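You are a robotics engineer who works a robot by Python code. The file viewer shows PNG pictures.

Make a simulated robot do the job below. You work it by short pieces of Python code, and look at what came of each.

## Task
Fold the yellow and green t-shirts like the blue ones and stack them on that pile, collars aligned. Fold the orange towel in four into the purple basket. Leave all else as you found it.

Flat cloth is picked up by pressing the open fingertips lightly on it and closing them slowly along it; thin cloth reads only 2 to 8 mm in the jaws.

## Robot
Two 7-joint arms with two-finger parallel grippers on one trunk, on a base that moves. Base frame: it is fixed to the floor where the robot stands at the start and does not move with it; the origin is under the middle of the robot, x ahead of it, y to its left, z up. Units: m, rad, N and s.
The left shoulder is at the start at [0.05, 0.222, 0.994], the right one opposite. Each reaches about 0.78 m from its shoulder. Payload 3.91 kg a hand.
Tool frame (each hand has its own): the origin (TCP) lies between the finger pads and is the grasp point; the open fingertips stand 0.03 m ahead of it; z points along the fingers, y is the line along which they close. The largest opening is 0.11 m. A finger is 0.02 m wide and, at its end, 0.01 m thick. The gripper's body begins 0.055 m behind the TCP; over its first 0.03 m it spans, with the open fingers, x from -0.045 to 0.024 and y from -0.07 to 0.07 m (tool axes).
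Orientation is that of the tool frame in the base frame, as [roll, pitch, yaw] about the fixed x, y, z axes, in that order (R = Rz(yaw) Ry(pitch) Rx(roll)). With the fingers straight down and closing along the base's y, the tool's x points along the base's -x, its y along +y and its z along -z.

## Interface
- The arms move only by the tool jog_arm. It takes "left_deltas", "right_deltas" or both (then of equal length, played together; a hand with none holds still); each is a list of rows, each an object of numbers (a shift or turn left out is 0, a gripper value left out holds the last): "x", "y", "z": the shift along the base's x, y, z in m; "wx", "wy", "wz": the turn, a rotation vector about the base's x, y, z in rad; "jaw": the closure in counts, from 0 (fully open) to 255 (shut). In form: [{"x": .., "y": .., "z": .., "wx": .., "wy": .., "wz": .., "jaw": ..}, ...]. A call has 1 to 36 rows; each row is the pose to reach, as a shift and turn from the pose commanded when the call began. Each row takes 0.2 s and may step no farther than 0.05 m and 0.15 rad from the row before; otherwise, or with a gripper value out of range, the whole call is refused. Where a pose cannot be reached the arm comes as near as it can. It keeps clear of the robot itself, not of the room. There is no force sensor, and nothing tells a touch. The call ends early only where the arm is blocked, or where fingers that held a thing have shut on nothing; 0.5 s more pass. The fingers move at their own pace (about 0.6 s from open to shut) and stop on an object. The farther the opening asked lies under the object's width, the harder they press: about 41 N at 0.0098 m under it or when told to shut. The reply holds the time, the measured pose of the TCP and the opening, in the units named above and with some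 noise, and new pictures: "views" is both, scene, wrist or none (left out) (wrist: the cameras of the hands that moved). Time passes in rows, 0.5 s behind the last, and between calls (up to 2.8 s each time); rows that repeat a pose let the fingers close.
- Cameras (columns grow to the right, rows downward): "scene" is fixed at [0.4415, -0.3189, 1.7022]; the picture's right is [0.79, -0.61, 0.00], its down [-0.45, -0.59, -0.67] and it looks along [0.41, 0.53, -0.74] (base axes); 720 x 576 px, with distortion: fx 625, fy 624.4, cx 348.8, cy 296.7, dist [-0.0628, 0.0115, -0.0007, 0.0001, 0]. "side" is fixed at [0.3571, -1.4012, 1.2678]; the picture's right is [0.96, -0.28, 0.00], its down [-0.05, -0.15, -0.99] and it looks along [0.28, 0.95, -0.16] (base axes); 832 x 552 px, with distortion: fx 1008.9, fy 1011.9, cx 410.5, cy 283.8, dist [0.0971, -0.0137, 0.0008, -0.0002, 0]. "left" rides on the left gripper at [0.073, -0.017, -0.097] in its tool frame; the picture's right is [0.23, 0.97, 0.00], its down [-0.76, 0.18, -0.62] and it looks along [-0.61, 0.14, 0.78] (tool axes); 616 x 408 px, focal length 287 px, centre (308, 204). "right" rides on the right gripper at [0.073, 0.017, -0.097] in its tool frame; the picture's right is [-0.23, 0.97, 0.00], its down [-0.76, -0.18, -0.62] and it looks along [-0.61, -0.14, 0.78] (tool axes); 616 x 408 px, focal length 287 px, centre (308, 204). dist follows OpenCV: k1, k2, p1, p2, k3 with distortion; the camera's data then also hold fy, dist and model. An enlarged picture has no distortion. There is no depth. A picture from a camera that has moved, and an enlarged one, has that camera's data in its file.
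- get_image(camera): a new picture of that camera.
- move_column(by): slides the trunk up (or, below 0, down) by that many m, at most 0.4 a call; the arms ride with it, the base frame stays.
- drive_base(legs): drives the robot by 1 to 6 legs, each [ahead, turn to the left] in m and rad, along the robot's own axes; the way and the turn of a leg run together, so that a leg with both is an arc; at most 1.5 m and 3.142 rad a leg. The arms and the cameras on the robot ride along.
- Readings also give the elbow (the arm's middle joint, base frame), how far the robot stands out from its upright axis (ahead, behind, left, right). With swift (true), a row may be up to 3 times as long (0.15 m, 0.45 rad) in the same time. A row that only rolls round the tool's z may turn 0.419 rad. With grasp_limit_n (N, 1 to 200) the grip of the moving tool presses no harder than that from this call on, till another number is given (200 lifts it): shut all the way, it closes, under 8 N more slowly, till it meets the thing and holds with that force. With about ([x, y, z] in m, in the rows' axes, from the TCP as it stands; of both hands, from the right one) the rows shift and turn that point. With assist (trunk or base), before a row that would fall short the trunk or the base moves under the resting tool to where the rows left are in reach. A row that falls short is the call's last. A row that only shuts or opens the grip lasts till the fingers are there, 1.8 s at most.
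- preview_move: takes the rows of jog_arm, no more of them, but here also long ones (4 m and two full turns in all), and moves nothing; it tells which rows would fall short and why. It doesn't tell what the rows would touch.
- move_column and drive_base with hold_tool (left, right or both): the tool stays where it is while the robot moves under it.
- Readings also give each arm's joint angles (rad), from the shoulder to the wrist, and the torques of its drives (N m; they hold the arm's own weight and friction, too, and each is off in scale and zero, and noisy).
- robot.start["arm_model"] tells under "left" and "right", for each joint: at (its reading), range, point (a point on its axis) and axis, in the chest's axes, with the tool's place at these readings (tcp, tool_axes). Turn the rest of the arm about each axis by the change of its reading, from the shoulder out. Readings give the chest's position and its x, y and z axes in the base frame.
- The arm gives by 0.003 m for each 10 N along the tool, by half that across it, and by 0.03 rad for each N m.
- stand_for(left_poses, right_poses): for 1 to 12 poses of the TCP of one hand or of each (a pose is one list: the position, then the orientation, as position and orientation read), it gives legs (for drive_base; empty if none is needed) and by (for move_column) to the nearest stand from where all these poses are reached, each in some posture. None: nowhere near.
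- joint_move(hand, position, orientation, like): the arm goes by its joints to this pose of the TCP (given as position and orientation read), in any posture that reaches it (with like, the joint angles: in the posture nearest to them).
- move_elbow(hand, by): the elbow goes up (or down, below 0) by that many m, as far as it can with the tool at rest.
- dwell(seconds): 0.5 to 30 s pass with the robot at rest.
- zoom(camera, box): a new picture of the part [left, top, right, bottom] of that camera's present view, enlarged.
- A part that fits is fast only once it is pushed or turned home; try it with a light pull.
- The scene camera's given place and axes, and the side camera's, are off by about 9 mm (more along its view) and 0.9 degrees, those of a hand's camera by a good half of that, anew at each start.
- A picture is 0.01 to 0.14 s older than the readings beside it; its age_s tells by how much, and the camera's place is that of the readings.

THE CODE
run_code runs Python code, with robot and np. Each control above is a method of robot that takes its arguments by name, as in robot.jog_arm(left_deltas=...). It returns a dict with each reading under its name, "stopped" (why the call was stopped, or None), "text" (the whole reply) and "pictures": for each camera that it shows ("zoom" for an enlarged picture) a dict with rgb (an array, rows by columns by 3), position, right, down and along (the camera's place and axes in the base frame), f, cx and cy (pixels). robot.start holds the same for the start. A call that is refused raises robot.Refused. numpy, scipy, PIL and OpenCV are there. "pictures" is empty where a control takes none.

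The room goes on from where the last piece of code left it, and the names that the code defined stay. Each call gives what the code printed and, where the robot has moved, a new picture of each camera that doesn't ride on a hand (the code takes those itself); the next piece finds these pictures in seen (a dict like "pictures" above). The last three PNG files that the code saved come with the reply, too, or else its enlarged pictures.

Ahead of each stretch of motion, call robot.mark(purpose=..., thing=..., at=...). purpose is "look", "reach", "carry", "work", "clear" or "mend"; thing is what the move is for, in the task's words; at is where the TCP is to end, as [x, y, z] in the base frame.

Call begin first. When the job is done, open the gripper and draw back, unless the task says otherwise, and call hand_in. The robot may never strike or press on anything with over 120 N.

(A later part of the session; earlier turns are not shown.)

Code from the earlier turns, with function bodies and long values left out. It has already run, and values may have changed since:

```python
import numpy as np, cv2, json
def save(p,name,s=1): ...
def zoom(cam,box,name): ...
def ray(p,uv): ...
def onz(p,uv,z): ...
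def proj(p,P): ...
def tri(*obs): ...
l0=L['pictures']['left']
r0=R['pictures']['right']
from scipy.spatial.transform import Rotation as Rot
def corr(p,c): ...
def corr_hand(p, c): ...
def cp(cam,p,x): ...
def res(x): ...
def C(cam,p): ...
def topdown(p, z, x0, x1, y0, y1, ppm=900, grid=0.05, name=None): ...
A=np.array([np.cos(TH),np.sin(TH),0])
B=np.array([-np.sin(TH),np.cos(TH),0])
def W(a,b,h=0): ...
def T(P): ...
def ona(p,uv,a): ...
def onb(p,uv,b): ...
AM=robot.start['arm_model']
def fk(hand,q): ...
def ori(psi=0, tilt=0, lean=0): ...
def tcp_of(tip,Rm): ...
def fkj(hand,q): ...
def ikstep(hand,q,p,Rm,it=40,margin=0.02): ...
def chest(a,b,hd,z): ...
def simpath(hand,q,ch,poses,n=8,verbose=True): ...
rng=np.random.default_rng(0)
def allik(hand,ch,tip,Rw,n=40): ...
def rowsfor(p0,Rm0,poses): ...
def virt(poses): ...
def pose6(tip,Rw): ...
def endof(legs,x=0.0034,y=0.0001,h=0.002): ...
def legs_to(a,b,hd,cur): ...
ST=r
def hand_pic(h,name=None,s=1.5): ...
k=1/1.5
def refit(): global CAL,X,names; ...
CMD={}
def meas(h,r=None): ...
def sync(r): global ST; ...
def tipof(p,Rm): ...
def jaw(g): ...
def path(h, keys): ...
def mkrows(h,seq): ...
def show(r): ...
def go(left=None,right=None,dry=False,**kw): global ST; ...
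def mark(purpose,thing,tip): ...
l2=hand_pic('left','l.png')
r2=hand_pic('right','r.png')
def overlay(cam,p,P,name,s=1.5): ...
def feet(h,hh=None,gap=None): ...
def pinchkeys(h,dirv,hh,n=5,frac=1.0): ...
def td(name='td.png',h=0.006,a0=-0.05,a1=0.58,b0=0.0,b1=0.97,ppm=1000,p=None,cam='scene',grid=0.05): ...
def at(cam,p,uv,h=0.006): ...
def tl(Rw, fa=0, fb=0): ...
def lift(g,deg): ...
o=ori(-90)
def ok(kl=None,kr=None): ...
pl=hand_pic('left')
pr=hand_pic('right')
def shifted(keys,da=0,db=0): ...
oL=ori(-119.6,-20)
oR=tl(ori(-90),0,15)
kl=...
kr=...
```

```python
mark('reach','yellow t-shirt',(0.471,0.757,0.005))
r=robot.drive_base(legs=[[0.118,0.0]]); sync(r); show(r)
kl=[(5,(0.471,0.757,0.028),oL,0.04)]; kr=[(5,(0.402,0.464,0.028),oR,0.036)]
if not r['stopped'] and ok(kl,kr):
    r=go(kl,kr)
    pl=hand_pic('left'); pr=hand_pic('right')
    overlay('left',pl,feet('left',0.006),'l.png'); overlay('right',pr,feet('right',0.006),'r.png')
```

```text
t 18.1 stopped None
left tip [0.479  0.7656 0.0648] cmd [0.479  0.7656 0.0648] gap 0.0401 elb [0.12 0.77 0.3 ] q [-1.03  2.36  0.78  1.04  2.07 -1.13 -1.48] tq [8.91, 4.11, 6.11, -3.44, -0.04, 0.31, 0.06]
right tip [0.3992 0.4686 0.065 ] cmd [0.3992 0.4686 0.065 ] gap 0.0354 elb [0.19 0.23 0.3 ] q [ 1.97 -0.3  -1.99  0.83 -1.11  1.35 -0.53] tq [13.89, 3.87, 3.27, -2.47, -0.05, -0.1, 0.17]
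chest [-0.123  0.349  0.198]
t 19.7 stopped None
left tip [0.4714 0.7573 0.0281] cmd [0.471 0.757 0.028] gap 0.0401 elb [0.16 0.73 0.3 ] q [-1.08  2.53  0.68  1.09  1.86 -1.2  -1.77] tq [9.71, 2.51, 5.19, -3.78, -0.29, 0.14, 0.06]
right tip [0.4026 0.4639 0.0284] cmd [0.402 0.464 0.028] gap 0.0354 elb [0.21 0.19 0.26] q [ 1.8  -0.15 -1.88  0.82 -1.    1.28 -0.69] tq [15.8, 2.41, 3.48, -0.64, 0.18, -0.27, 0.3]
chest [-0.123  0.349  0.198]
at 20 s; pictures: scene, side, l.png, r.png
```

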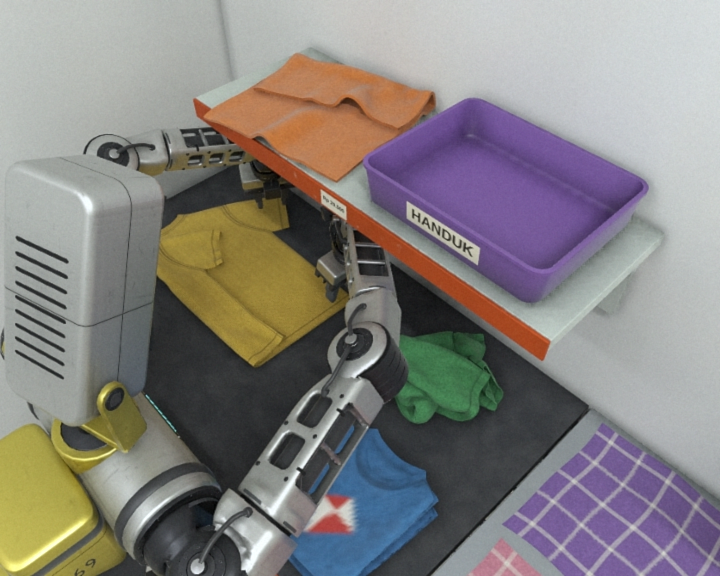

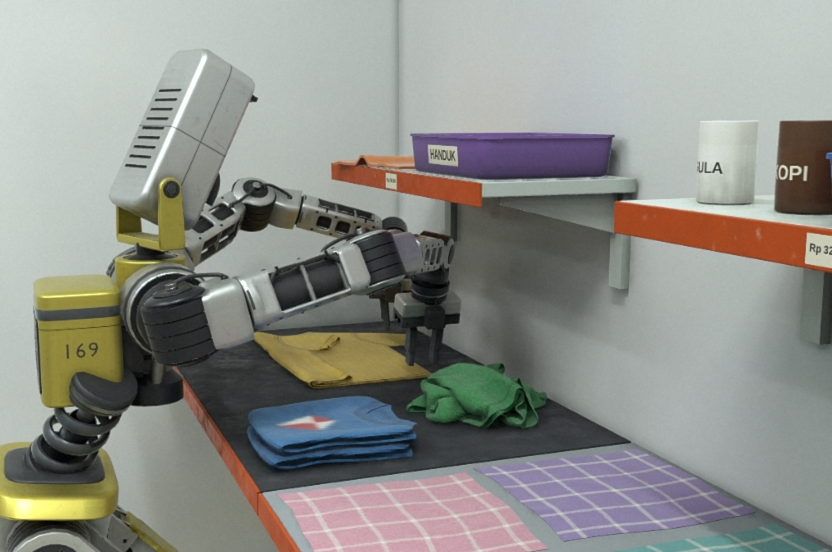

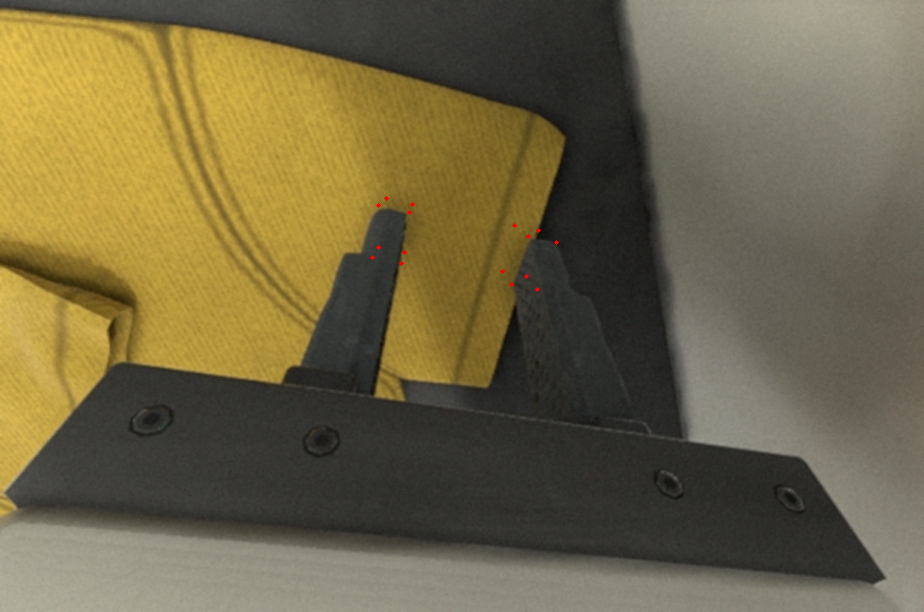

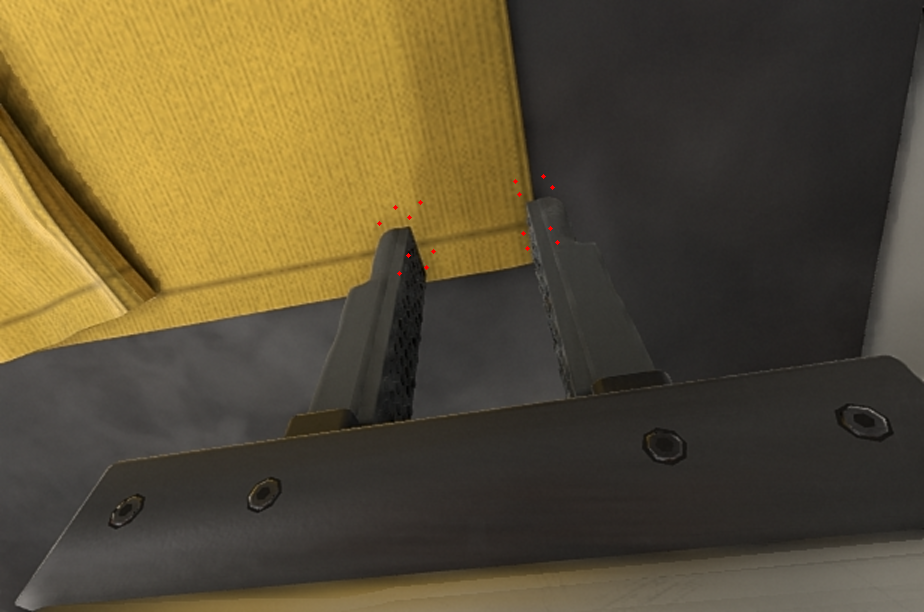

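```python
def pinch(tip,dirv,g0,gend=0.008,n=4,t0=3,hover=0.006):
    # come down to tip in t0 rows, then close while the hand shifts along dirv (keeps one finger still)
    tip=np.array(tip,float); d=np.array(list(dirv)+[0.]); ks=[(t0-1,tip+[0,0,hover],None,g0),(t0,tip,None,g0),(t0+1,tip+d*(g0-gend)/2/n*0.6,None,g0)]
    for i in range(1,n+1):
        g=g0+(gend-g0)*i/n
        ks.append((t0+1+i,tip+d*(g0-gend)/2*min(1,(i+0.7)/n),None,g if i<n else 0.0))
    ks.append((t0+n+2,None,None,0.0))
    return ks
mark('work','yellow t-shirt',(0.457,0.765,0.006))
kl=pinch((0.472,0.756,0.006),(-0.87,0.494),0.04); kr=pinch((0.400,0.465,0.0053),(-1,0),0.036)
if ok(kl,kr):
    r=go(kl,kr)
    zoom('side',[300,290,480,400],'z.png'); pl=hand_pic('left','l.png'); pr=hand_pic('right','r.png');
```

```text
t 21.8 stopped None
left tip [0.4591 0.763  0.0086] cmd [0.4581 0.7639 0.006 ] gap 0.0031 elb [0.15 0.74 0.3 ] q [-1.08  2.49  0.66  1.17  1.82 -1.15 -1.73] tq [7.75, 2.14, 3.9, -2.72, -0.07, -0.07, 0.02]
right tip [0.387  0.4647 0.0083] cmd [0.386  0.465  0.0053] gap 0.0054 elb [0.22 0.18 0.26] q [ 1.79 -0.11 -1.9   0.95 -1.03  1.2  -0.62] tq [13.18, 1.94, 2.62, 0.48, 0.16, 0.03, 0.23]
chest [-0.123  0.349  0.198]
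at 22 s; pictures: scene, side, z.png, l.png, r.png
```

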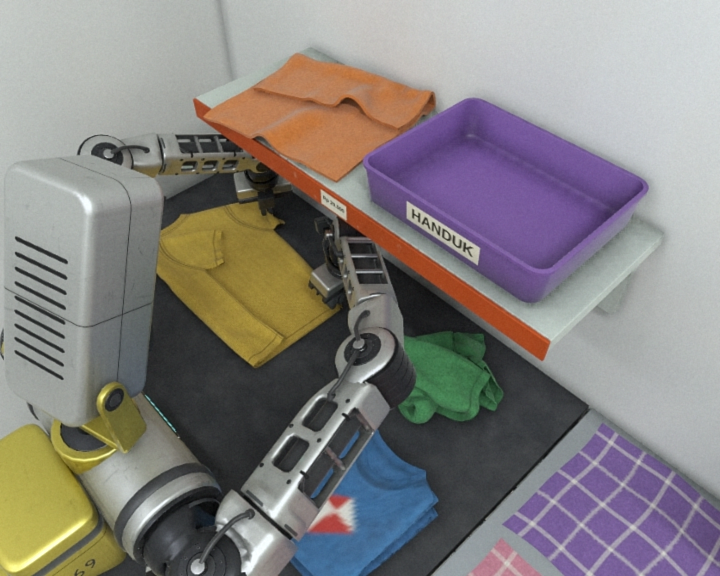

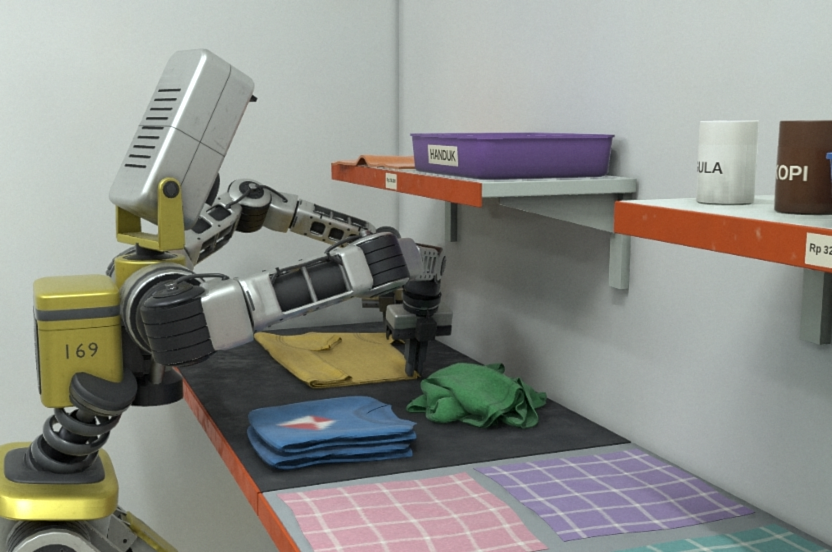

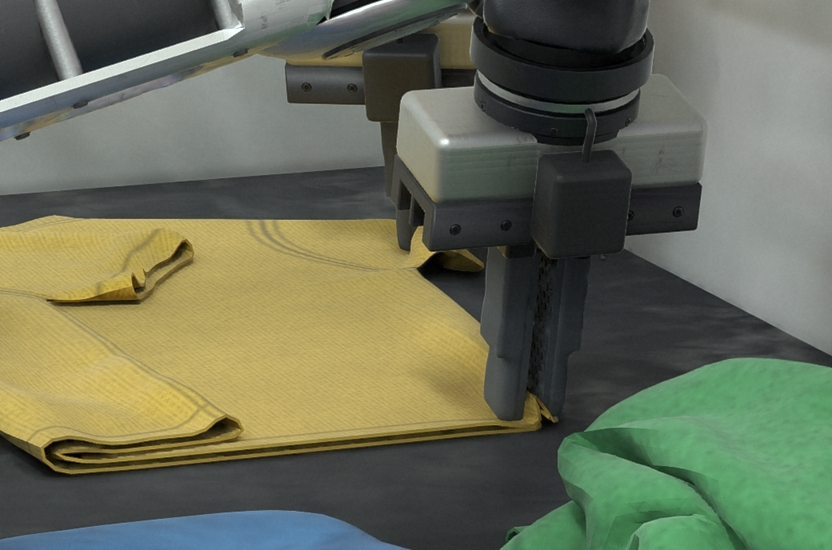

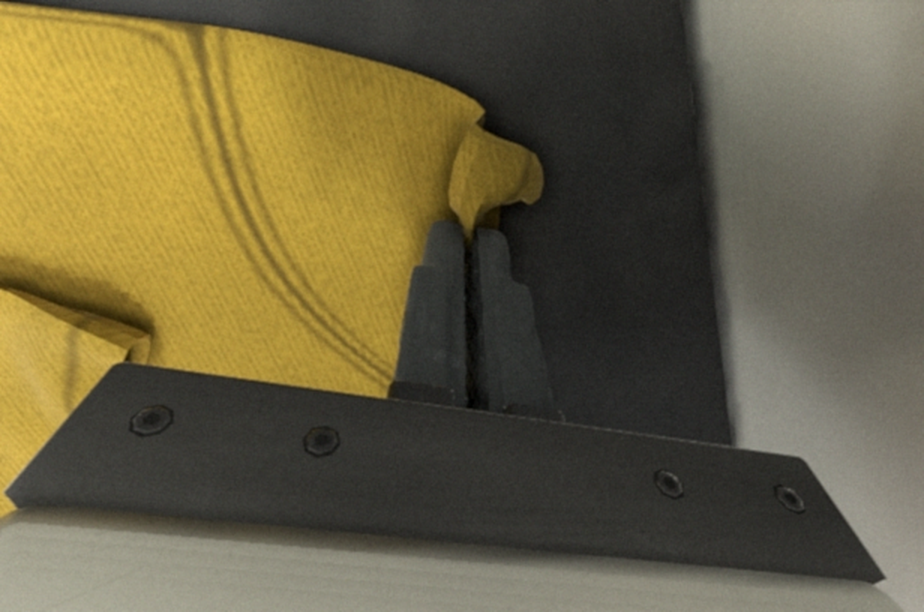

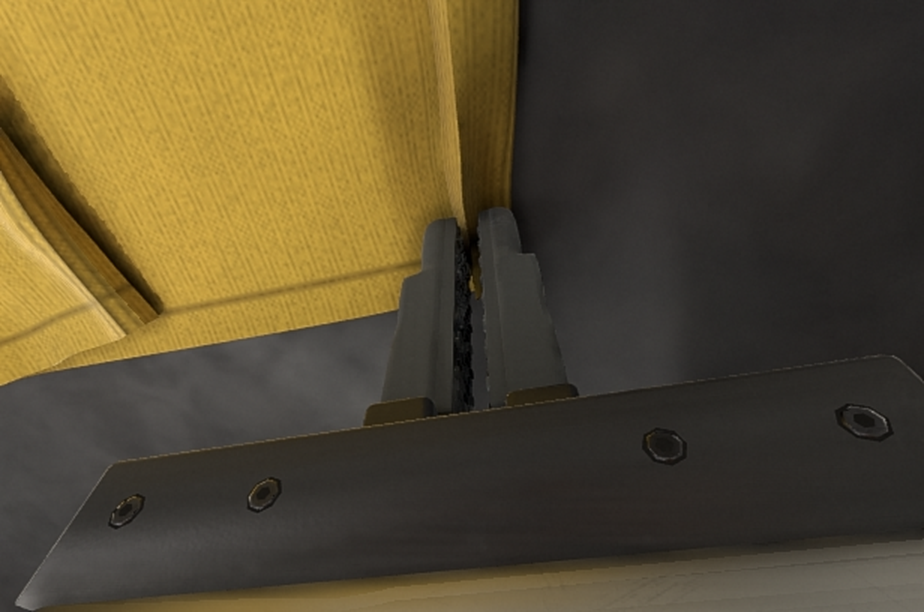

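```python
mark('work','yellow t-shirt',(0.252,0.764,0.026))
kl=[(2,(0.442,0.765,0.04),ori(-113,-17)),(5,(0.365,0.766,0.078),ori(-92,-8)),(8,(0.285,0.765,0.058),ori(-72,-2)),(10,(0.252,0.764,0.026),ori(-62,0))]
kr=[(2,(0.383,0.465,0.025)),(5,(0.362,0.465,0.043),tl(ori(-90),0,10)),(8,(0.335,0.465,0.034)),(10,(0.325,0.465,0.02),tl(ori(-90),0,4))]
if ok(kl,kr):
    r=go(kl,kr)
    zoom('side',[240,290,440,410],'z.png'); pl=hand_pic('left','l.png'); pr=hand_pic('right','r.png');
```

```text
t 24.3 stopped None
left tip [0.2522 0.7638 0.0263] cmd [0.252 0.764 0.026] gap 0.0031 elb [-0.02  0.86  0.27] q [-0.42  1.86  0.39  1.86  1.81 -1.46 -0.69] tq [4.2, 11.11, 8.0, -1.7, -0.12, 0.04, 0.08]
right tip [0.3252 0.4646 0.0202] cmd [0.325 0.465 0.02 ] gap 0.0054 elb [0.2  0.19 0.29] q [ 1.92 -0.16 -1.93  1.15 -1.05  1.29 -0.39] tq [13.95, 2.85, 4.2, -1.14, 0.08, -0.1, 0.25]
chest [-0.123  0.349  0.198]
at 26 s; pictures: scene, side, z.png, l.png, r.png
```

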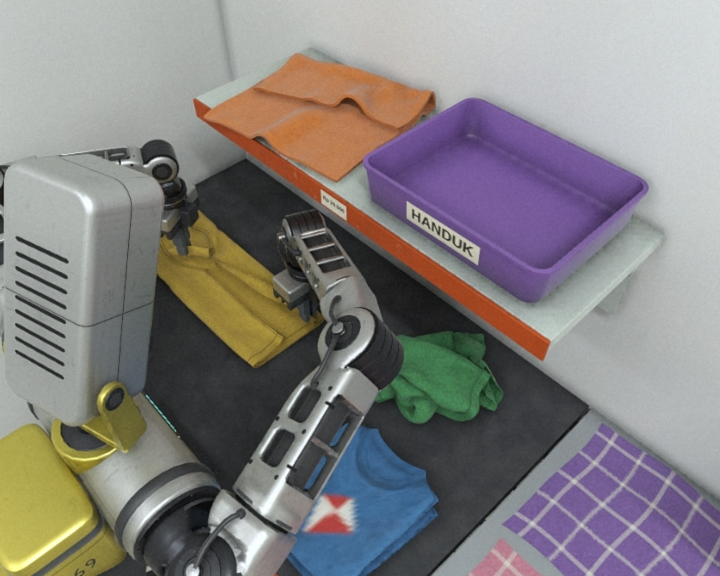

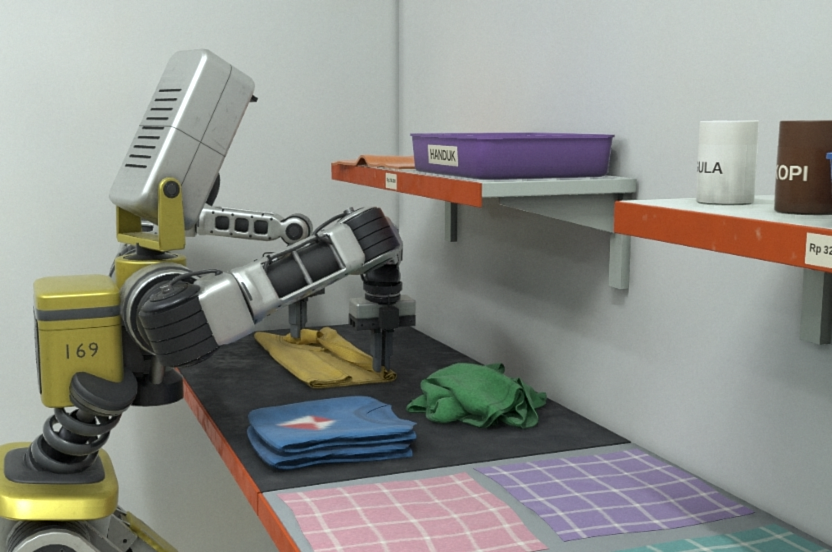

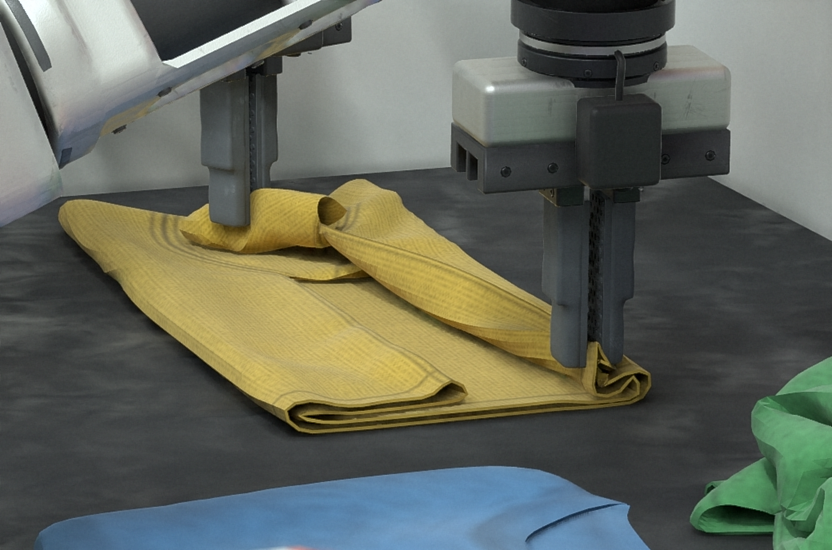

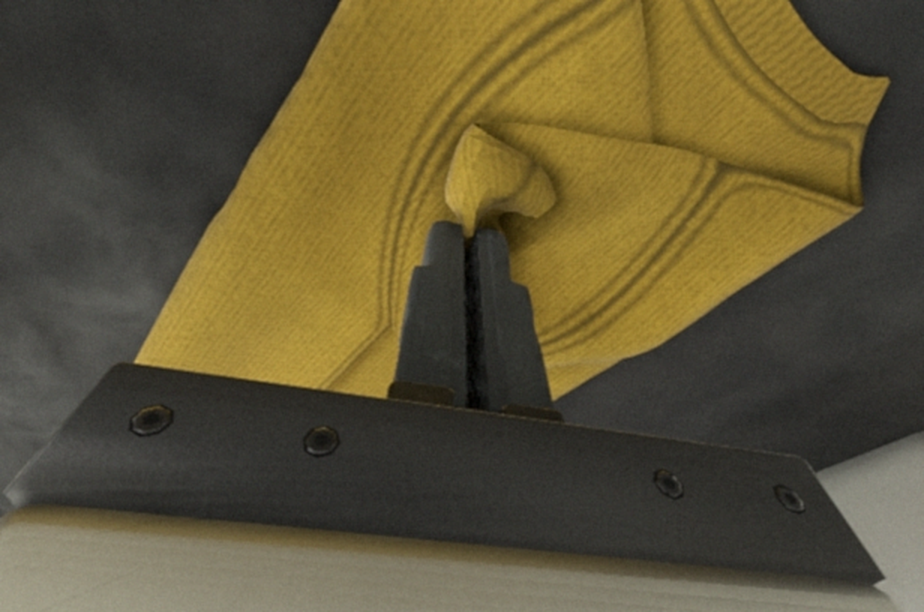

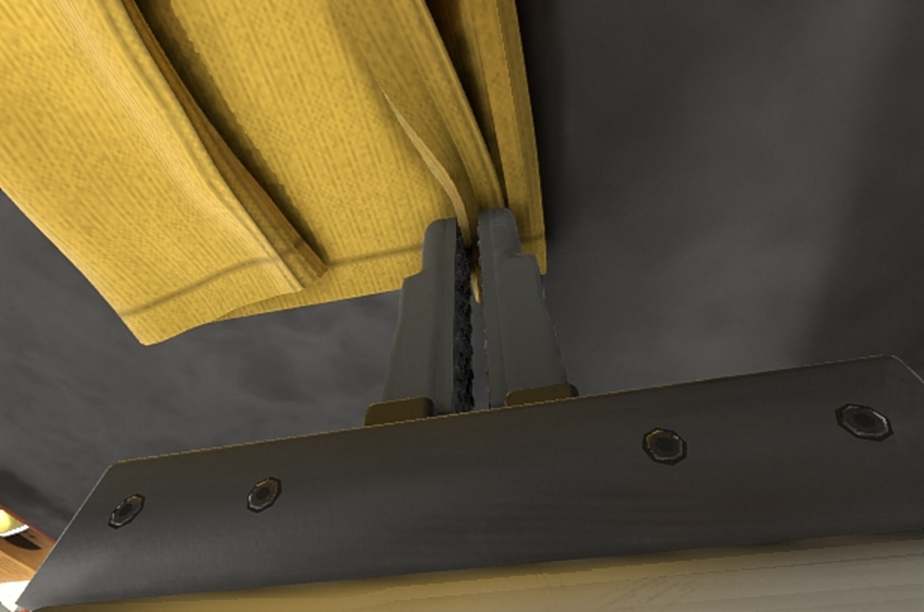

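```python
mark('clear','yellow t-shirt',(0.17,0.745,0.06))
kl=[(1,(0.248,0.762,0.023),None,0.018),(2,(0.238,0.758,0.021),None,0.034),(4,(0.205,0.752,0.020)),(6,(0.168,0.746,0.019)),(7,(0.16,0.744,0.03)),(9,(0.16,0.74,0.07))]
kr=[(1,(0.321,0.465,0.018),None,0.018),(2,(0.312,0.466,0.0165),None,0.03),(4,(0.288,0.467,0.016)),(6,(0.262,0.468,0.0165)),(7,(0.256,0.468,0.028)),(9,(0.25,0.465,0.07),ori(-90))]
if ok(kl,kr):
    r=go(kl,kr)
    zoom('side',[240,290,440,410],'z.png'); pl=hand_pic('left','l.png'); pr=hand_pic('right','r.png');
```

```text
t 27.8 stopped None
left tip [0.1604 0.7398 0.0704] cmd [0.16 0.74 0.07] gap 0.034 elb [-0.07  0.87  0.17] q [-0.28  1.43  0.72  2.2   1.73 -2.   -0.49] tq [2.87, 11.23, 6.54, -1.32, 0.07, -0.01, 0.01]
right tip [0.2495 0.4652 0.0706] cmd [0.25  0.465 0.07 ] gap 0.0303 elb [0.18 0.19 0.34] q [ 2.11 -0.15 -1.86  1.39 -0.96  1.35 -0.19] tq [12.44, 4.53, 3.78, -2.5, 0.04, 0.0, 0.28]
chest [-0.122  0.349  0.198]
at 28 s; pictures: scene, side, z.png, l.png, r.png
```

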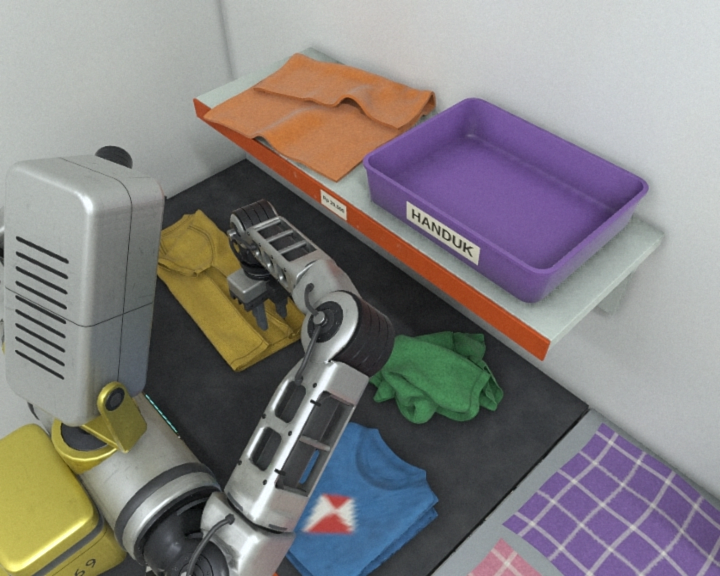

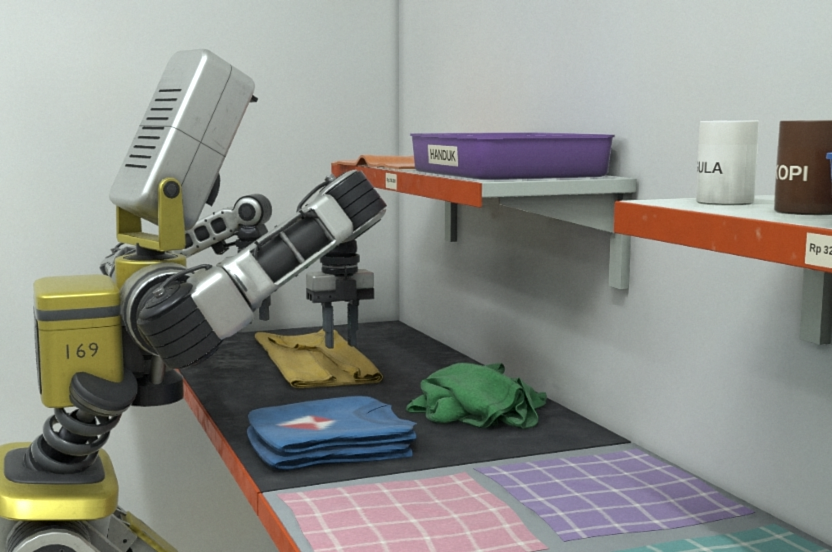

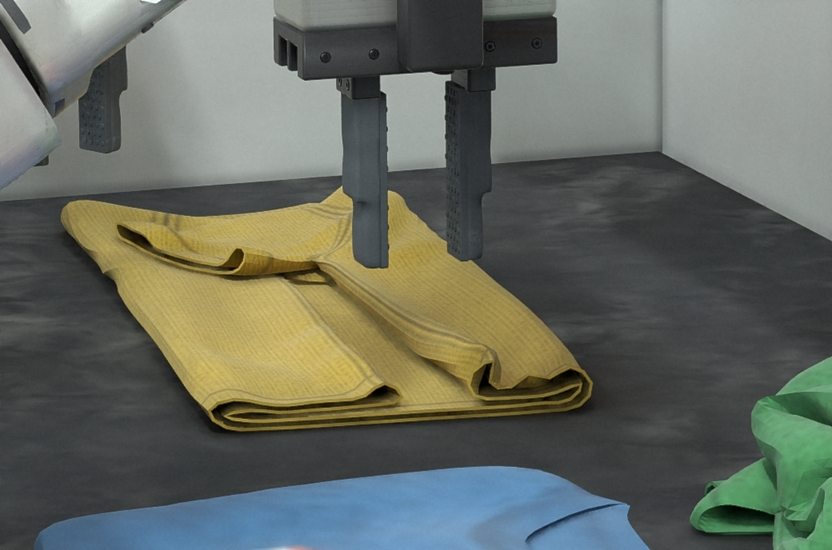

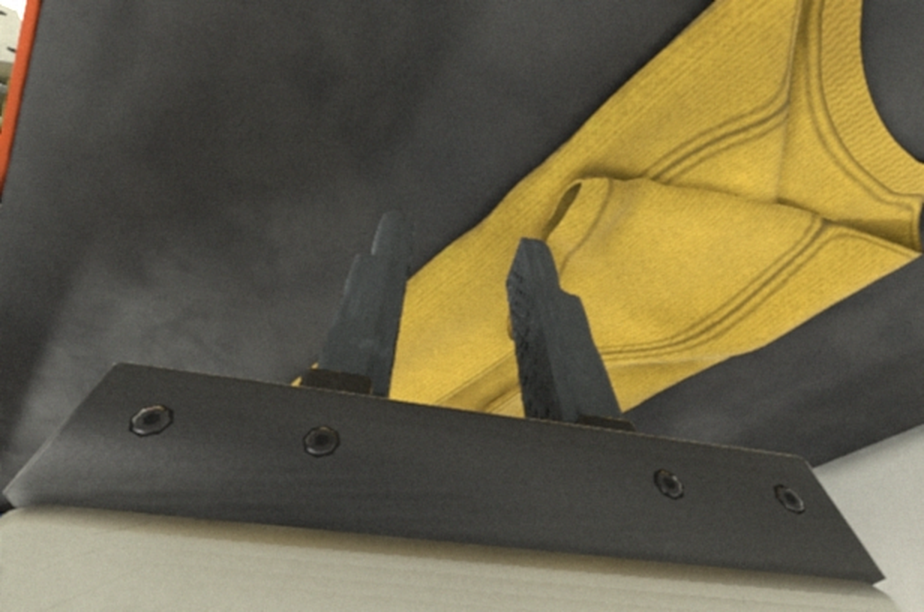

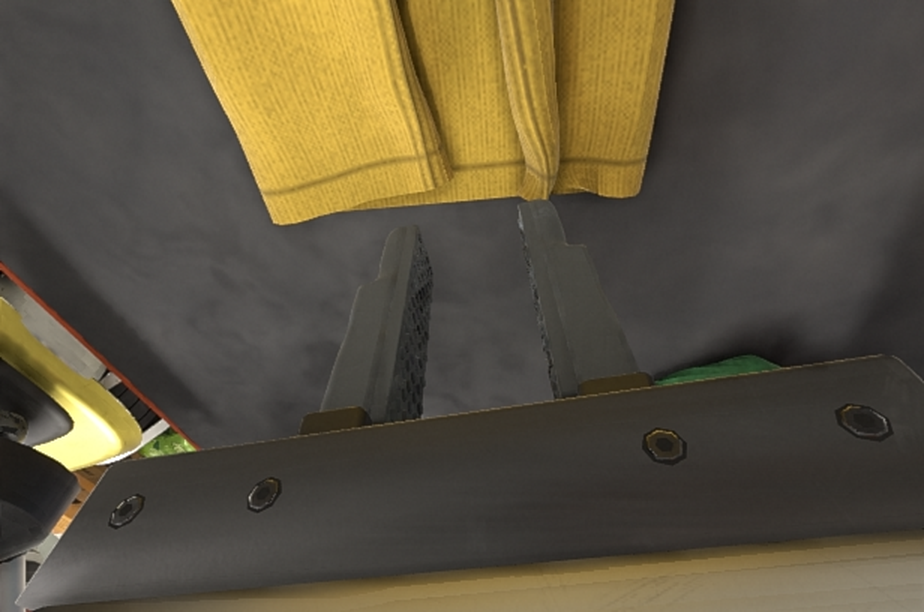

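```python
for n,uv in dict(hemN=(275,224),n2=(172,0),hemF=(638,195),f2=(673,0),flapN=(451,182),flapF=(535,200)).items(): print(n,at('right',pr,(uv[0]*k,uv[1]*k),0.009))
for n,uv in dict(n1=(710,2),n2=(500,200),n3=(410,280),f1=(920,255),f2=(760,350),f3=(625,412),cuff=(578,180)).items(): print(n,at('left',pl,(uv[0]*k,uv[1]*k),0.009))
td(h=0.009,b0=0.3,ppm=1300); td('td2.png',h=0.009,a0=0.05,a1=0.45,b0=0.35,b1=0.95,ppm=1500,cam='side',p=zoom('side',[240,310,400,400],'z.png'));
```

```text
hemN [0.152 0.458 0.009]
n2 [0.16  0.546 0.009]
hemF [0.322 0.434 0.009]
f2 [0.332 0.507 0.009]
flapN [0.24  0.459 0.009]
flapF [0.276 0.442 0.009]
n1 [0.185 0.848 0.009]
n2 [0.18  0.744 0.009]
n3 [0.175 0.679 0.009]
f1 [0.363 0.862 0.009]
f2 [0.367 0.777 0.009]
f3 [0.355 0.687 0.009]
cuff [0.2   0.774 0.009]
at 28 s; pictures: td.png, z.png, td2.png
```

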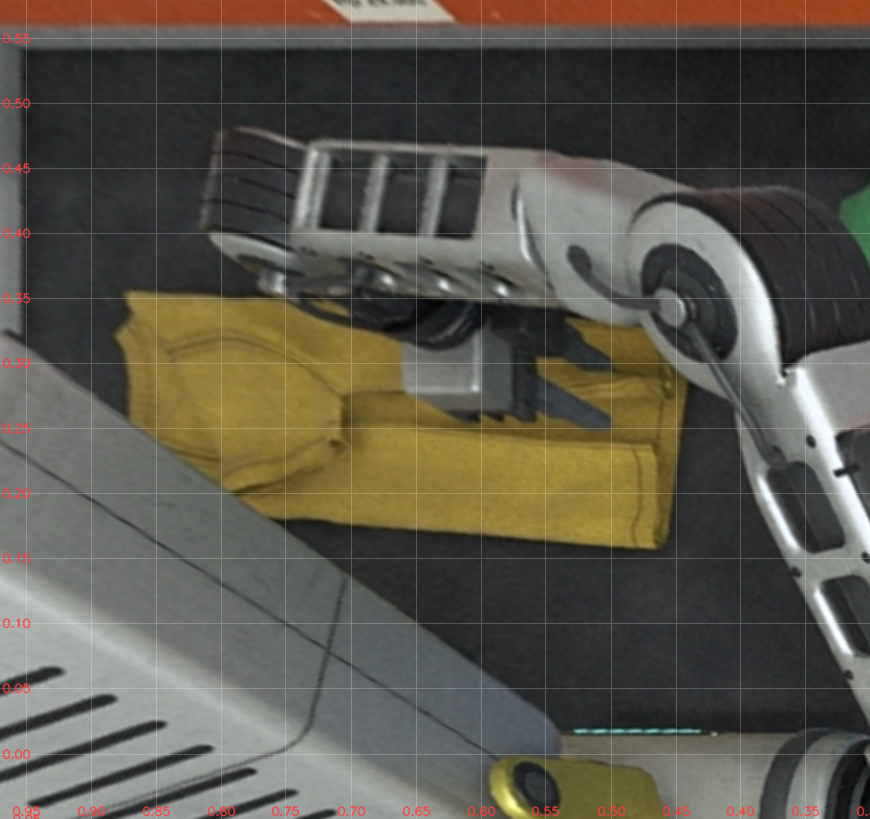

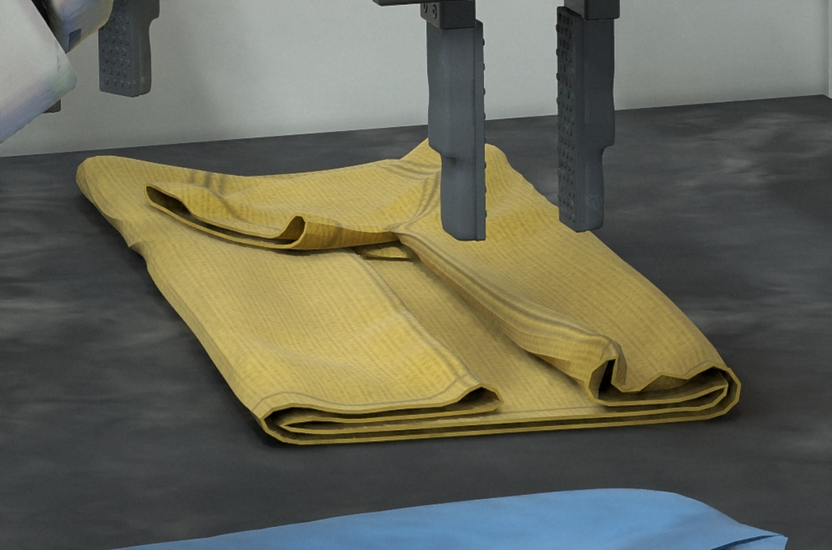

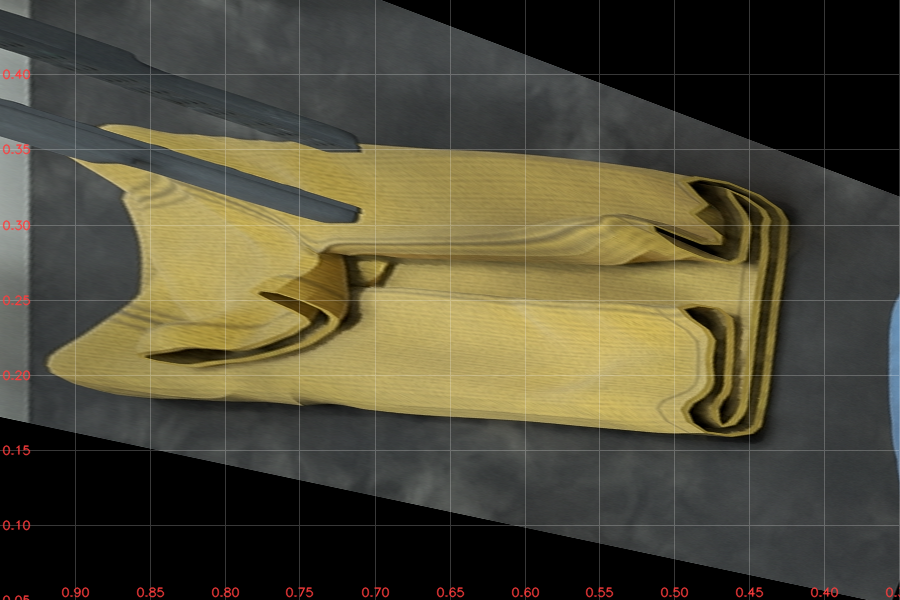

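```python
def allik2(hand,ch,tip,Rw,q0,n=25):
    c,Rc=ch; rg=np.array(AM[hand]['range']); S=[]
    for _ in range(n):
        q,er,P=ikstep(hand,np.clip(np.array(q0)+rng.normal(0,0.5,7),rg[:,0],rg[:,1]),Rc.T@(tcp_of(tip,Rw)-c),Rc.T@Rw,it=60)
        if er<1e-3: S.append((np.minimum(q-rg[:,0],rg[:,1]-q).min(),q,T(Rc@P[3]+c)))
    S.sort(key=lambda s:-s[0]); return S
oLh=ori(-184,-5); oRh=ori(-184,-25)
LPs=[((0.305,0.47,0.01),oLh),((0.24,0.27,0.14),ori(-184,-10)),((0.25,0.50,0.03),oLh),((0.25,0.57,0.03),oLh),((0.2,0.42,0.2),ori(-170,-5)),((0.04,0.215,0.21),ori(-90,5)),((0.2,0.215,0.055),ori(-90,5))]
RPs=[((0.177,0.486,0.01),oRh),((0.11,0.28,0.14),oRh),((0.125,0.51,0.03),oRh),((0.125,0.58,0.03),tl(oRh,0,15)),((0.08,0.39,0.2),ori(-170,-22)),((0.04,0.085,0.21),ori(-90,-15)),((0.2,0.085,0.055),ori(-90,-15))]
for stand in[(-0.27,0.35,0,1.09)]:
    ch=chest(*stand)
    simpath('left',[0.5,1.1,-0.3,2.0,1.7,-1.8,-0.5],ch,LPs); simpath('right',ST['right_joint angles'],ch,RPs)
```

```text
l [0.3  0.47 0.01] err 0.000 q [ 1.19  0.29 -1.08  1.1   1.02 -1.65 -2.53] elb [0.05 0.64 0.2 ] maxb 0.81 wr [0.29 0.47 0.23]
l [0.24 0.27 0.14] err 0.000 q [ 1.41 -0.15 -1.07  1.09  1.01 -1.86 -2.13] elb [0.07 0.51 0.26] maxb 0.63 wr [0.2  0.27 0.36]
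l [0.25 0.5  0.03] err 0.000 q [ 1.11  0.49 -1.02  1.49  1.07 -1.77 -2.4 ] elb [0.03 0.7  0.18] maxb 0.70 wr [0.23 0.5  0.25]
l [0.25 0.57 0.03] err 0.000 q [ 1.08  0.65 -0.98  1.52  1.11 -1.74 -2.52] elb [0.   0.74 0.19] maxb 0.74 wr [0.23 0.57 0.25]
l [0.2  0.42 0.2 ] err 0.000 q [ 1.58  0.34 -1.16  1.54  1.47 -1.97 -1.81] elb [0.07 0.65 0.3 ] maxb 0.73 wr [0.18 0.42 0.42]
l [0.04 0.22 0.21] err 0.000 q [ 1.61 -0.19 -1.15  1.55  1.59 -1.89  0.18] elb [0.07 0.5  0.31] maxb 0.64 wr [0.04 0.23 0.43]
l [0.2  0.22 0.06] err 0.000 q [ 1.41 -0.22 -1.38  0.95  1.35 -1.58 -0.43] elb [0.06 0.49 0.25] maxb 0.51 wr [0.2  0.23 0.27]
r [0.18 0.49 0.01] err 0.000 q [ 1.81 -0.34 -2.12  1.35 -1.66  1.09  1.82] elb [0.05 0.24 0.35] maxb 0.24 wr [0.08 0.49 0.21]
r [0.11 0.28 0.14] err 0.000 q [ 2.29  0.39 -2.06  2.25 -1.59  1.14  1.86] elb [-0.    0.03  0.47] maxb 0.22 wr [0.02 0.29 0.34]
r [0.12 0.51 0.03] err 0.000 q [ 1.71 -0.34 -1.9   1.43 -1.82  1.34  1.92] elb [0.05 0.25 0.33] maxb 0.25 wr [0.03 0.52 0.23]
r [0.12 0.58 0.03] err 0.000 q [ 1.6  -0.38 -1.83  1.34 -1.98  1.19  1.99] elb [0.05 0.26 0.3 ] maxb 0.26 wr [0.03 0.53 0.22]
r [0.08 0.39 0.2 ] err 0.000 q [ 1.98  0.19 -1.52  2.01 -1.54  1.55  1.66] elb [0.05 0.09 0.41] maxb 0.23 wr [-0.    0.38  0.4 ]
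r [0.04 0.08 0.21] err 0.000 q [ 1.75  1.39 -1.27  2.18 -1.08  1.74 -0.67] elb [-0.15 -0.16  0.31] maxb 0.04 wr [0.04 0.03 0.42]
r [0.2  0.08 0.06] err 0.000 q [ 1.45  1.03 -1.49  1.62 -1.42  1.41 -1.  ] elb [-0.05 -0.12  0.27] maxb -0.12 wr [0.2  0.03 0.27]
at 28 s; pictures: none, as the robot has not moved
```

```python
mark('reach','yellow t-shirt',(0.177,0.486,0.01))
r=robot.drive_base(legs=[[-0.147,0.0]]); sync(r)
r=robot.move_column(by=0.10,hold_tool='both'); sync(r); show(r)
kl=[(7,(0.2,0.62,0.085),ori(-120,0),0.048),(15,(0.305,0.470,0.035),ori(-186,-5),0.048)]
kr=[(7,(0.14,0.475,0.06),ori(-135,-12),0.048),(15,(0.177,0.486,0.035),ori(-186,-25),0.048)]
print(ok(kl,kr))
```

```text
t 31.4 stopped None
left tip [0.0125 0.7397 0.0696] cmd [0.0125 0.7397 0.0696] gap 0.034 elb [-0.24  0.86  0.21] q [-0.43  1.26  0.57  2.25  1.42 -1.85 -0.58] tq [2.73, 10.84, 6.99, 0.6, 0.11, -0.01, 0.07]
right tip [0.102  0.465  0.0692] cmd [0.102  0.465  0.0692] gap 0.0303 elb [0.05 0.2  0.4 ] q [ 1.96 -0.2  -2.01  1.44 -1.08  1.15 -0.13] tq [12.92, 4.16, 4.67, -1.11, 0.17, 0.04, 0.22]
chest [-0.27   0.349  0.296]
left hand would fall short: row 11, 12, 13, 14, 15 (row 11: joint 1, 2 at its end (1 is at the shoulder); short by 0.023 m and 0.14 rad; another posture of the arm reaches the last pose; with assist the robot looks for a place from which the rows are in reach)
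False
at 31 s; pictures: scene, side
```

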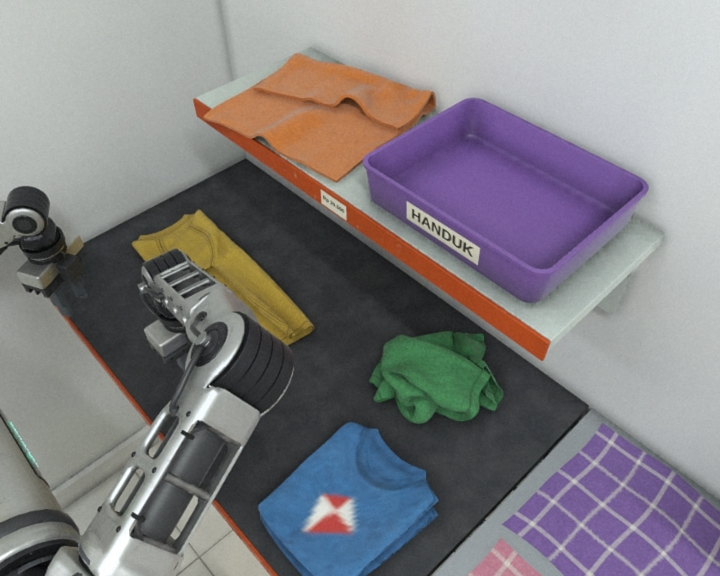

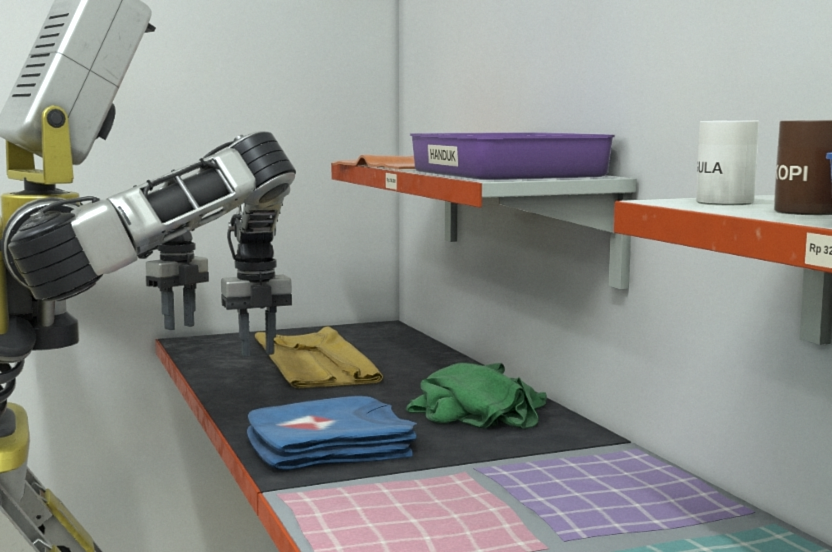

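```python
tgt=((0.305,0.470,0.035),ori(-186,-5),0.048)
for mid in [((0.1,0.6,0.05),ori(-120,0)),((0.15,0.62,0.05),tl(ori(-120),20,0)),((0.15,0.6,0.05),tl(ori(-120),15,-20)),((0.12,0.55,0.06),tl(ori(-120),0,-25)),((0.2,0.7,0.05),tl(ori(-120),25,0))]:
    print(mid[0],ok([(7,)+mid+(0.048,),(16,)+tgt]))
ch=(np.array(ST['chest position']),np.array(ST['chest axes']).T)
q0=np.array(ST['left_joint angles'])
q1=simpath('left',[1.1,0.4,-1.05,1.3,1.1,-1.7,-2.4],ch,[((0.305,0.47,0.06),ori(-186,-5))])[0]
for s in np.linspace(0,1,9):
    e,Rm,P,_=fkj('left',q0*(1-s)+s*q1); print(T(ch[1]@(e+0.03*Rm[:,2])+ch[0]).round(2),Rm[:,2].round(2),T(ch[1]@P[3]+ch[0]).round(2))
```

```text
left hand would fall short: row 8, 9, 10, 11, 12, 13, 14, 15, 16 (row 8: the arm would meet the other arm; short by 0.012 m and 0.07 rad; another posture of the arm reaches the last pose; with assist the robot looks for a place from which the rows are in reach)
(0.1, 0.6, 0.05) False
left step 0.026 rot 0.152
left hand would fall short: row 9, 10, 11, 12, 13, 14, 15, 16 (row 9: the arm would meet the other arm; short by 0.015 m and 0.07 rad; another posture of the arm reaches the last pose; with assist the robot looks for a place from which the rows are in reach)
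(0.15, 0.62, 0.05) False
left step 0.029 rot 0.156
left hand would fall short: row 13, 14, 15, 16 (row 13: joint 1, 2 at its end (1 is at the shoulder); short by 0.019 m and 0.105 rad; another posture of the arm reaches the last pose; with assist the robot looks for a place from which the rows are in reach)
(0.15, 0.6, 0.05) False
left step 0.035 rot 0.156
left hand would fall short: row 12, 13, 14, 15, 16 (row 12: joint 1, 2 at its end (1 is at the shoulder); short by 0.013 m and 0.07 rad; another posture of the arm reaches the last pose; with assist the robot looks for a place from which the rows are in reach)
(0.12, 0.55, 0.06) False
left step 0.037 rot 0.156
left hand would fall short: row 13, 14, 15, 16 (row 13: joint 1, 2 at its end (1 is at the shoulder); short by 0.004 m and 0.017 rad; another posture of the arm reaches the last pose; with assist the robot looks for a place from which the rows are in reach)
(0.2, 0.7, 0.05) False
l [0.3  0.47 0.06] err 0.000 q [ 1.27  0.3  -1.07  1.13  1.08 -1.73 -2.55] elb [0.06 0.64 0.22] maxb 0.67 wr [0.29 0.47 0.28]
[0.01 0.74 0.07] [-0.  0. -1.] [-0.24  0.86  0.22]
[0.04 0.74 0.04] [ 0.01 -0.13 -0.99] [-0.23  0.84  0.18]
[0.07 0.72 0.01] [ 0.01 -0.24 -0.97] [-0.2   0.83  0.14]
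[ 0.11  0.68 -0.01] [ 0.   -0.33 -0.94] [-0.16  0.8   0.12]
[ 0.15  0.63 -0.02] [-0.02 -0.38 -0.93] [-0.11  0.78  0.11]
[ 0.19  0.58 -0.02] [-0.05 -0.37 -0.93] [-0.06  0.75  0.11]
[ 0.23  0.53 -0.  ] [-0.05 -0.3  -0.95] [-0.01  0.71  0.13]
[0.27 0.49 0.02] [-0.01 -0.18 -0.98] [0.03 0.68 0.17]
[0.3  0.47 0.06] [ 0.09 -0.01 -1.  ] [0.06 0.64 0.22]
at 31 s; pictures: scene, side
```

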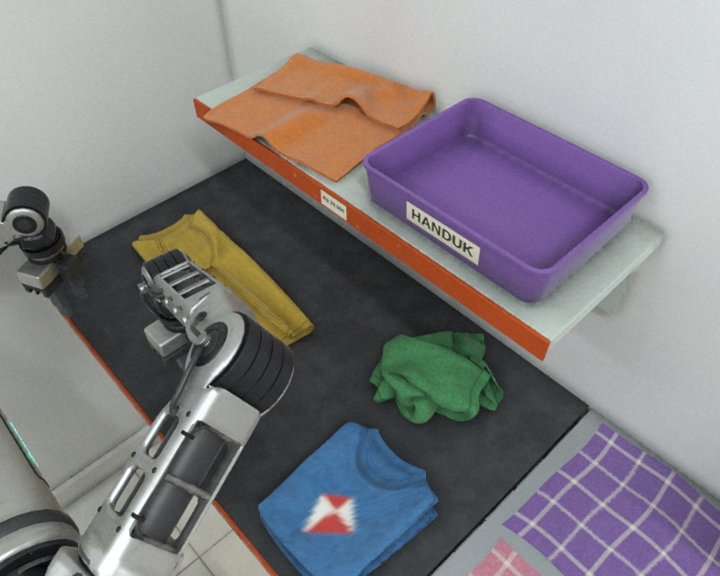

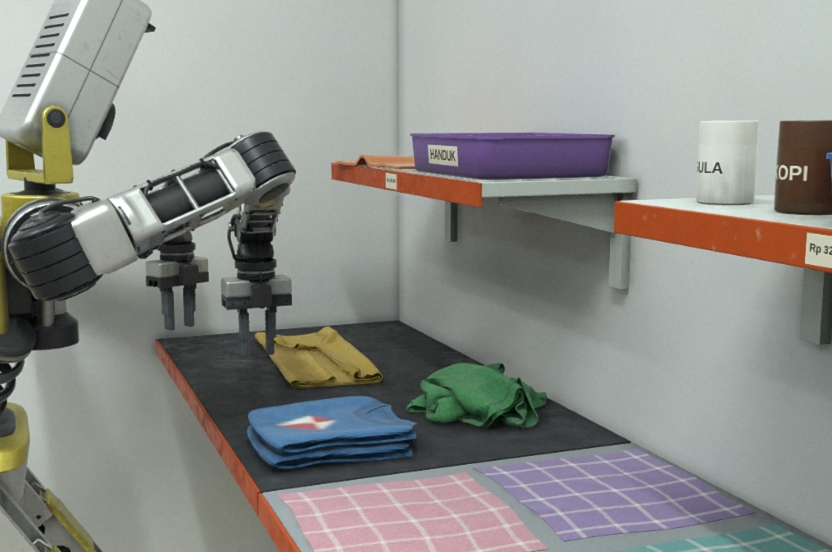

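```python
kr=[(6,(0.10,0.45,0.06),ori(-125,-10),0.048),(13,(0.14,0.47,0.045),ori(-175,-23),0.048),(17,(0.177,0.486,0.035),ori(-186,-25),0.048)]
for mid in [((0.1,0.6,0.05),ori(-115,0)),((0.15,0.62,0.05),tl(ori(-115),15,0)),((0.15,0.68,0.05),ori(-115)),((0.08,0.63,0.06),ori(-115))]:
    print(mid[0],ok([(7,)+mid+(0.048,),(17,)+tgt],kr))
```

```text
left hand would fall short: row 13, 14, 15, 16, 17 (row 13: joint 1, 2 at its end (1 is at the shoulder); short by 0.019 m and 0.087 rad; another posture of the arm reaches the last pose; with assist the robot looks for a place from which the rows are in reach)
(0.1, 0.6, 0.05) False
left hand would fall short: row 13, 14, 15, 16, 17 (row 13: joint 1, 2 at its end (1 is at the shoulder); short by 0.011 m and 0.052 rad; another posture of the arm reaches the last pose; with assist the robot looks for a place from which the rows are in reach)
(0.15, 0.62, 0.05) False
left hand would fall short: row 13, 14, 15, 16, 17 (row 13: joint 1, 2 at its end (1 is at the shoulder); short by 0.005 m and 0.017 rad; another posture of the arm reaches the last pose; with assist the robot looks for a place from which the rows are in reach)
(0.15, 0.68, 0.05) False
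left hand would fall short: row 14, 15, 16, 17 (row 14: joint 1, 2 at its end (1 is at the shoulder); short by 0.017 m and 0.07 rad; another posture of the arm reaches the last pose; with assist the robot looks for a place from which the rows are in reach)
(0.08, 0.63, 0.06) False
at 31 s; pictures: scene, side
```

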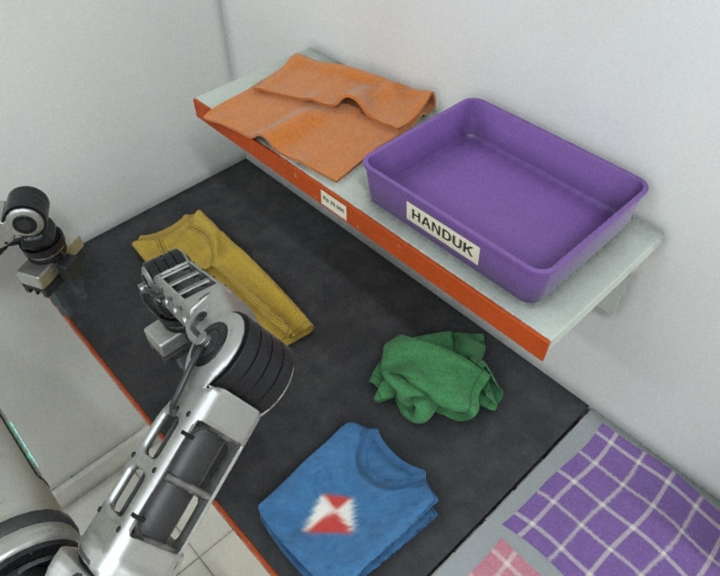

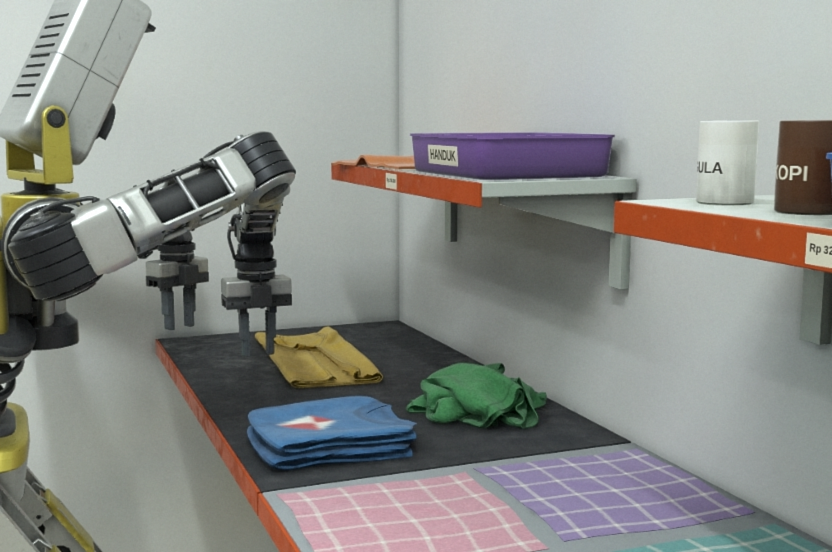

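```python
for tip,Rw in[((0.22,0.66,0.13),ori(-125)),((0.24,0.64,0.15),ori(-130)),((0.2,0.66,0.16),ori(-120))]:
    q1=simpath('left',[1.1,0.8,-1.0,1.6,1.4,-1.85,-1.4],ch,[(tip,Rw)])[0]
    print([tuple(T(ch[1]@(e+0.03*Rm[:,2])+ch[0]).round(2).tolist()) for e,Rm,P,_ in (fkj('left',q0*(1-s)+s*q1) for s in np.linspace(0,1,7))])
```

```text
l [0.22 0.66 0.13] err 0.000 q [ 1.29  0.86 -0.96  1.52  1.35 -1.94 -1.62] elb [-0.02  0.79  0.25] maxb 0.79 wr [0.22 0.66 0.35]
[(0.01, 0.74, 0.07), (0.04, 0.73, 0.06), (0.07, 0.72, 0.05), (0.11, 0.7, 0.06), (0.15, 0.68, 0.07), (0.19, 0.66, 0.09), (0.22, 0.66, 0.13)]
l [0.24 0.64 0.15] err 0.000 q [ 1.36  0.76 -0.99  1.41  1.34 -1.98 -1.71] elb [0.   0.76 0.26] maxb 0.77 wr [0.24 0.64 0.37]
[(0.01, 0.74, 0.07), (0.04, 0.73, 0.06), (0.08, 0.72, 0.05), (0.12, 0.69, 0.05), (0.16, 0.67, 0.07), (0.2, 0.65, 0.1), (0.24, 0.64, 0.15)]
l [0.2  0.66 0.16] err 0.000 q [ 1.37  0.92 -1.    1.6   1.45 -1.98 -1.48] elb [-0.03  0.8   0.27] maxb 0.80 wr [0.2  0.66 0.38]
[(0.01, 0.74, 0.07), (0.04, 0.73, 0.06), (0.07, 0.71, 0.06), (0.1, 0.69, 0.07), (0.14, 0.67, 0.09), (0.17, 0.66, 0.12), (0.2, 0.66, 0.16)]
at 31 s; pictures: none, as the robot has not moved
```

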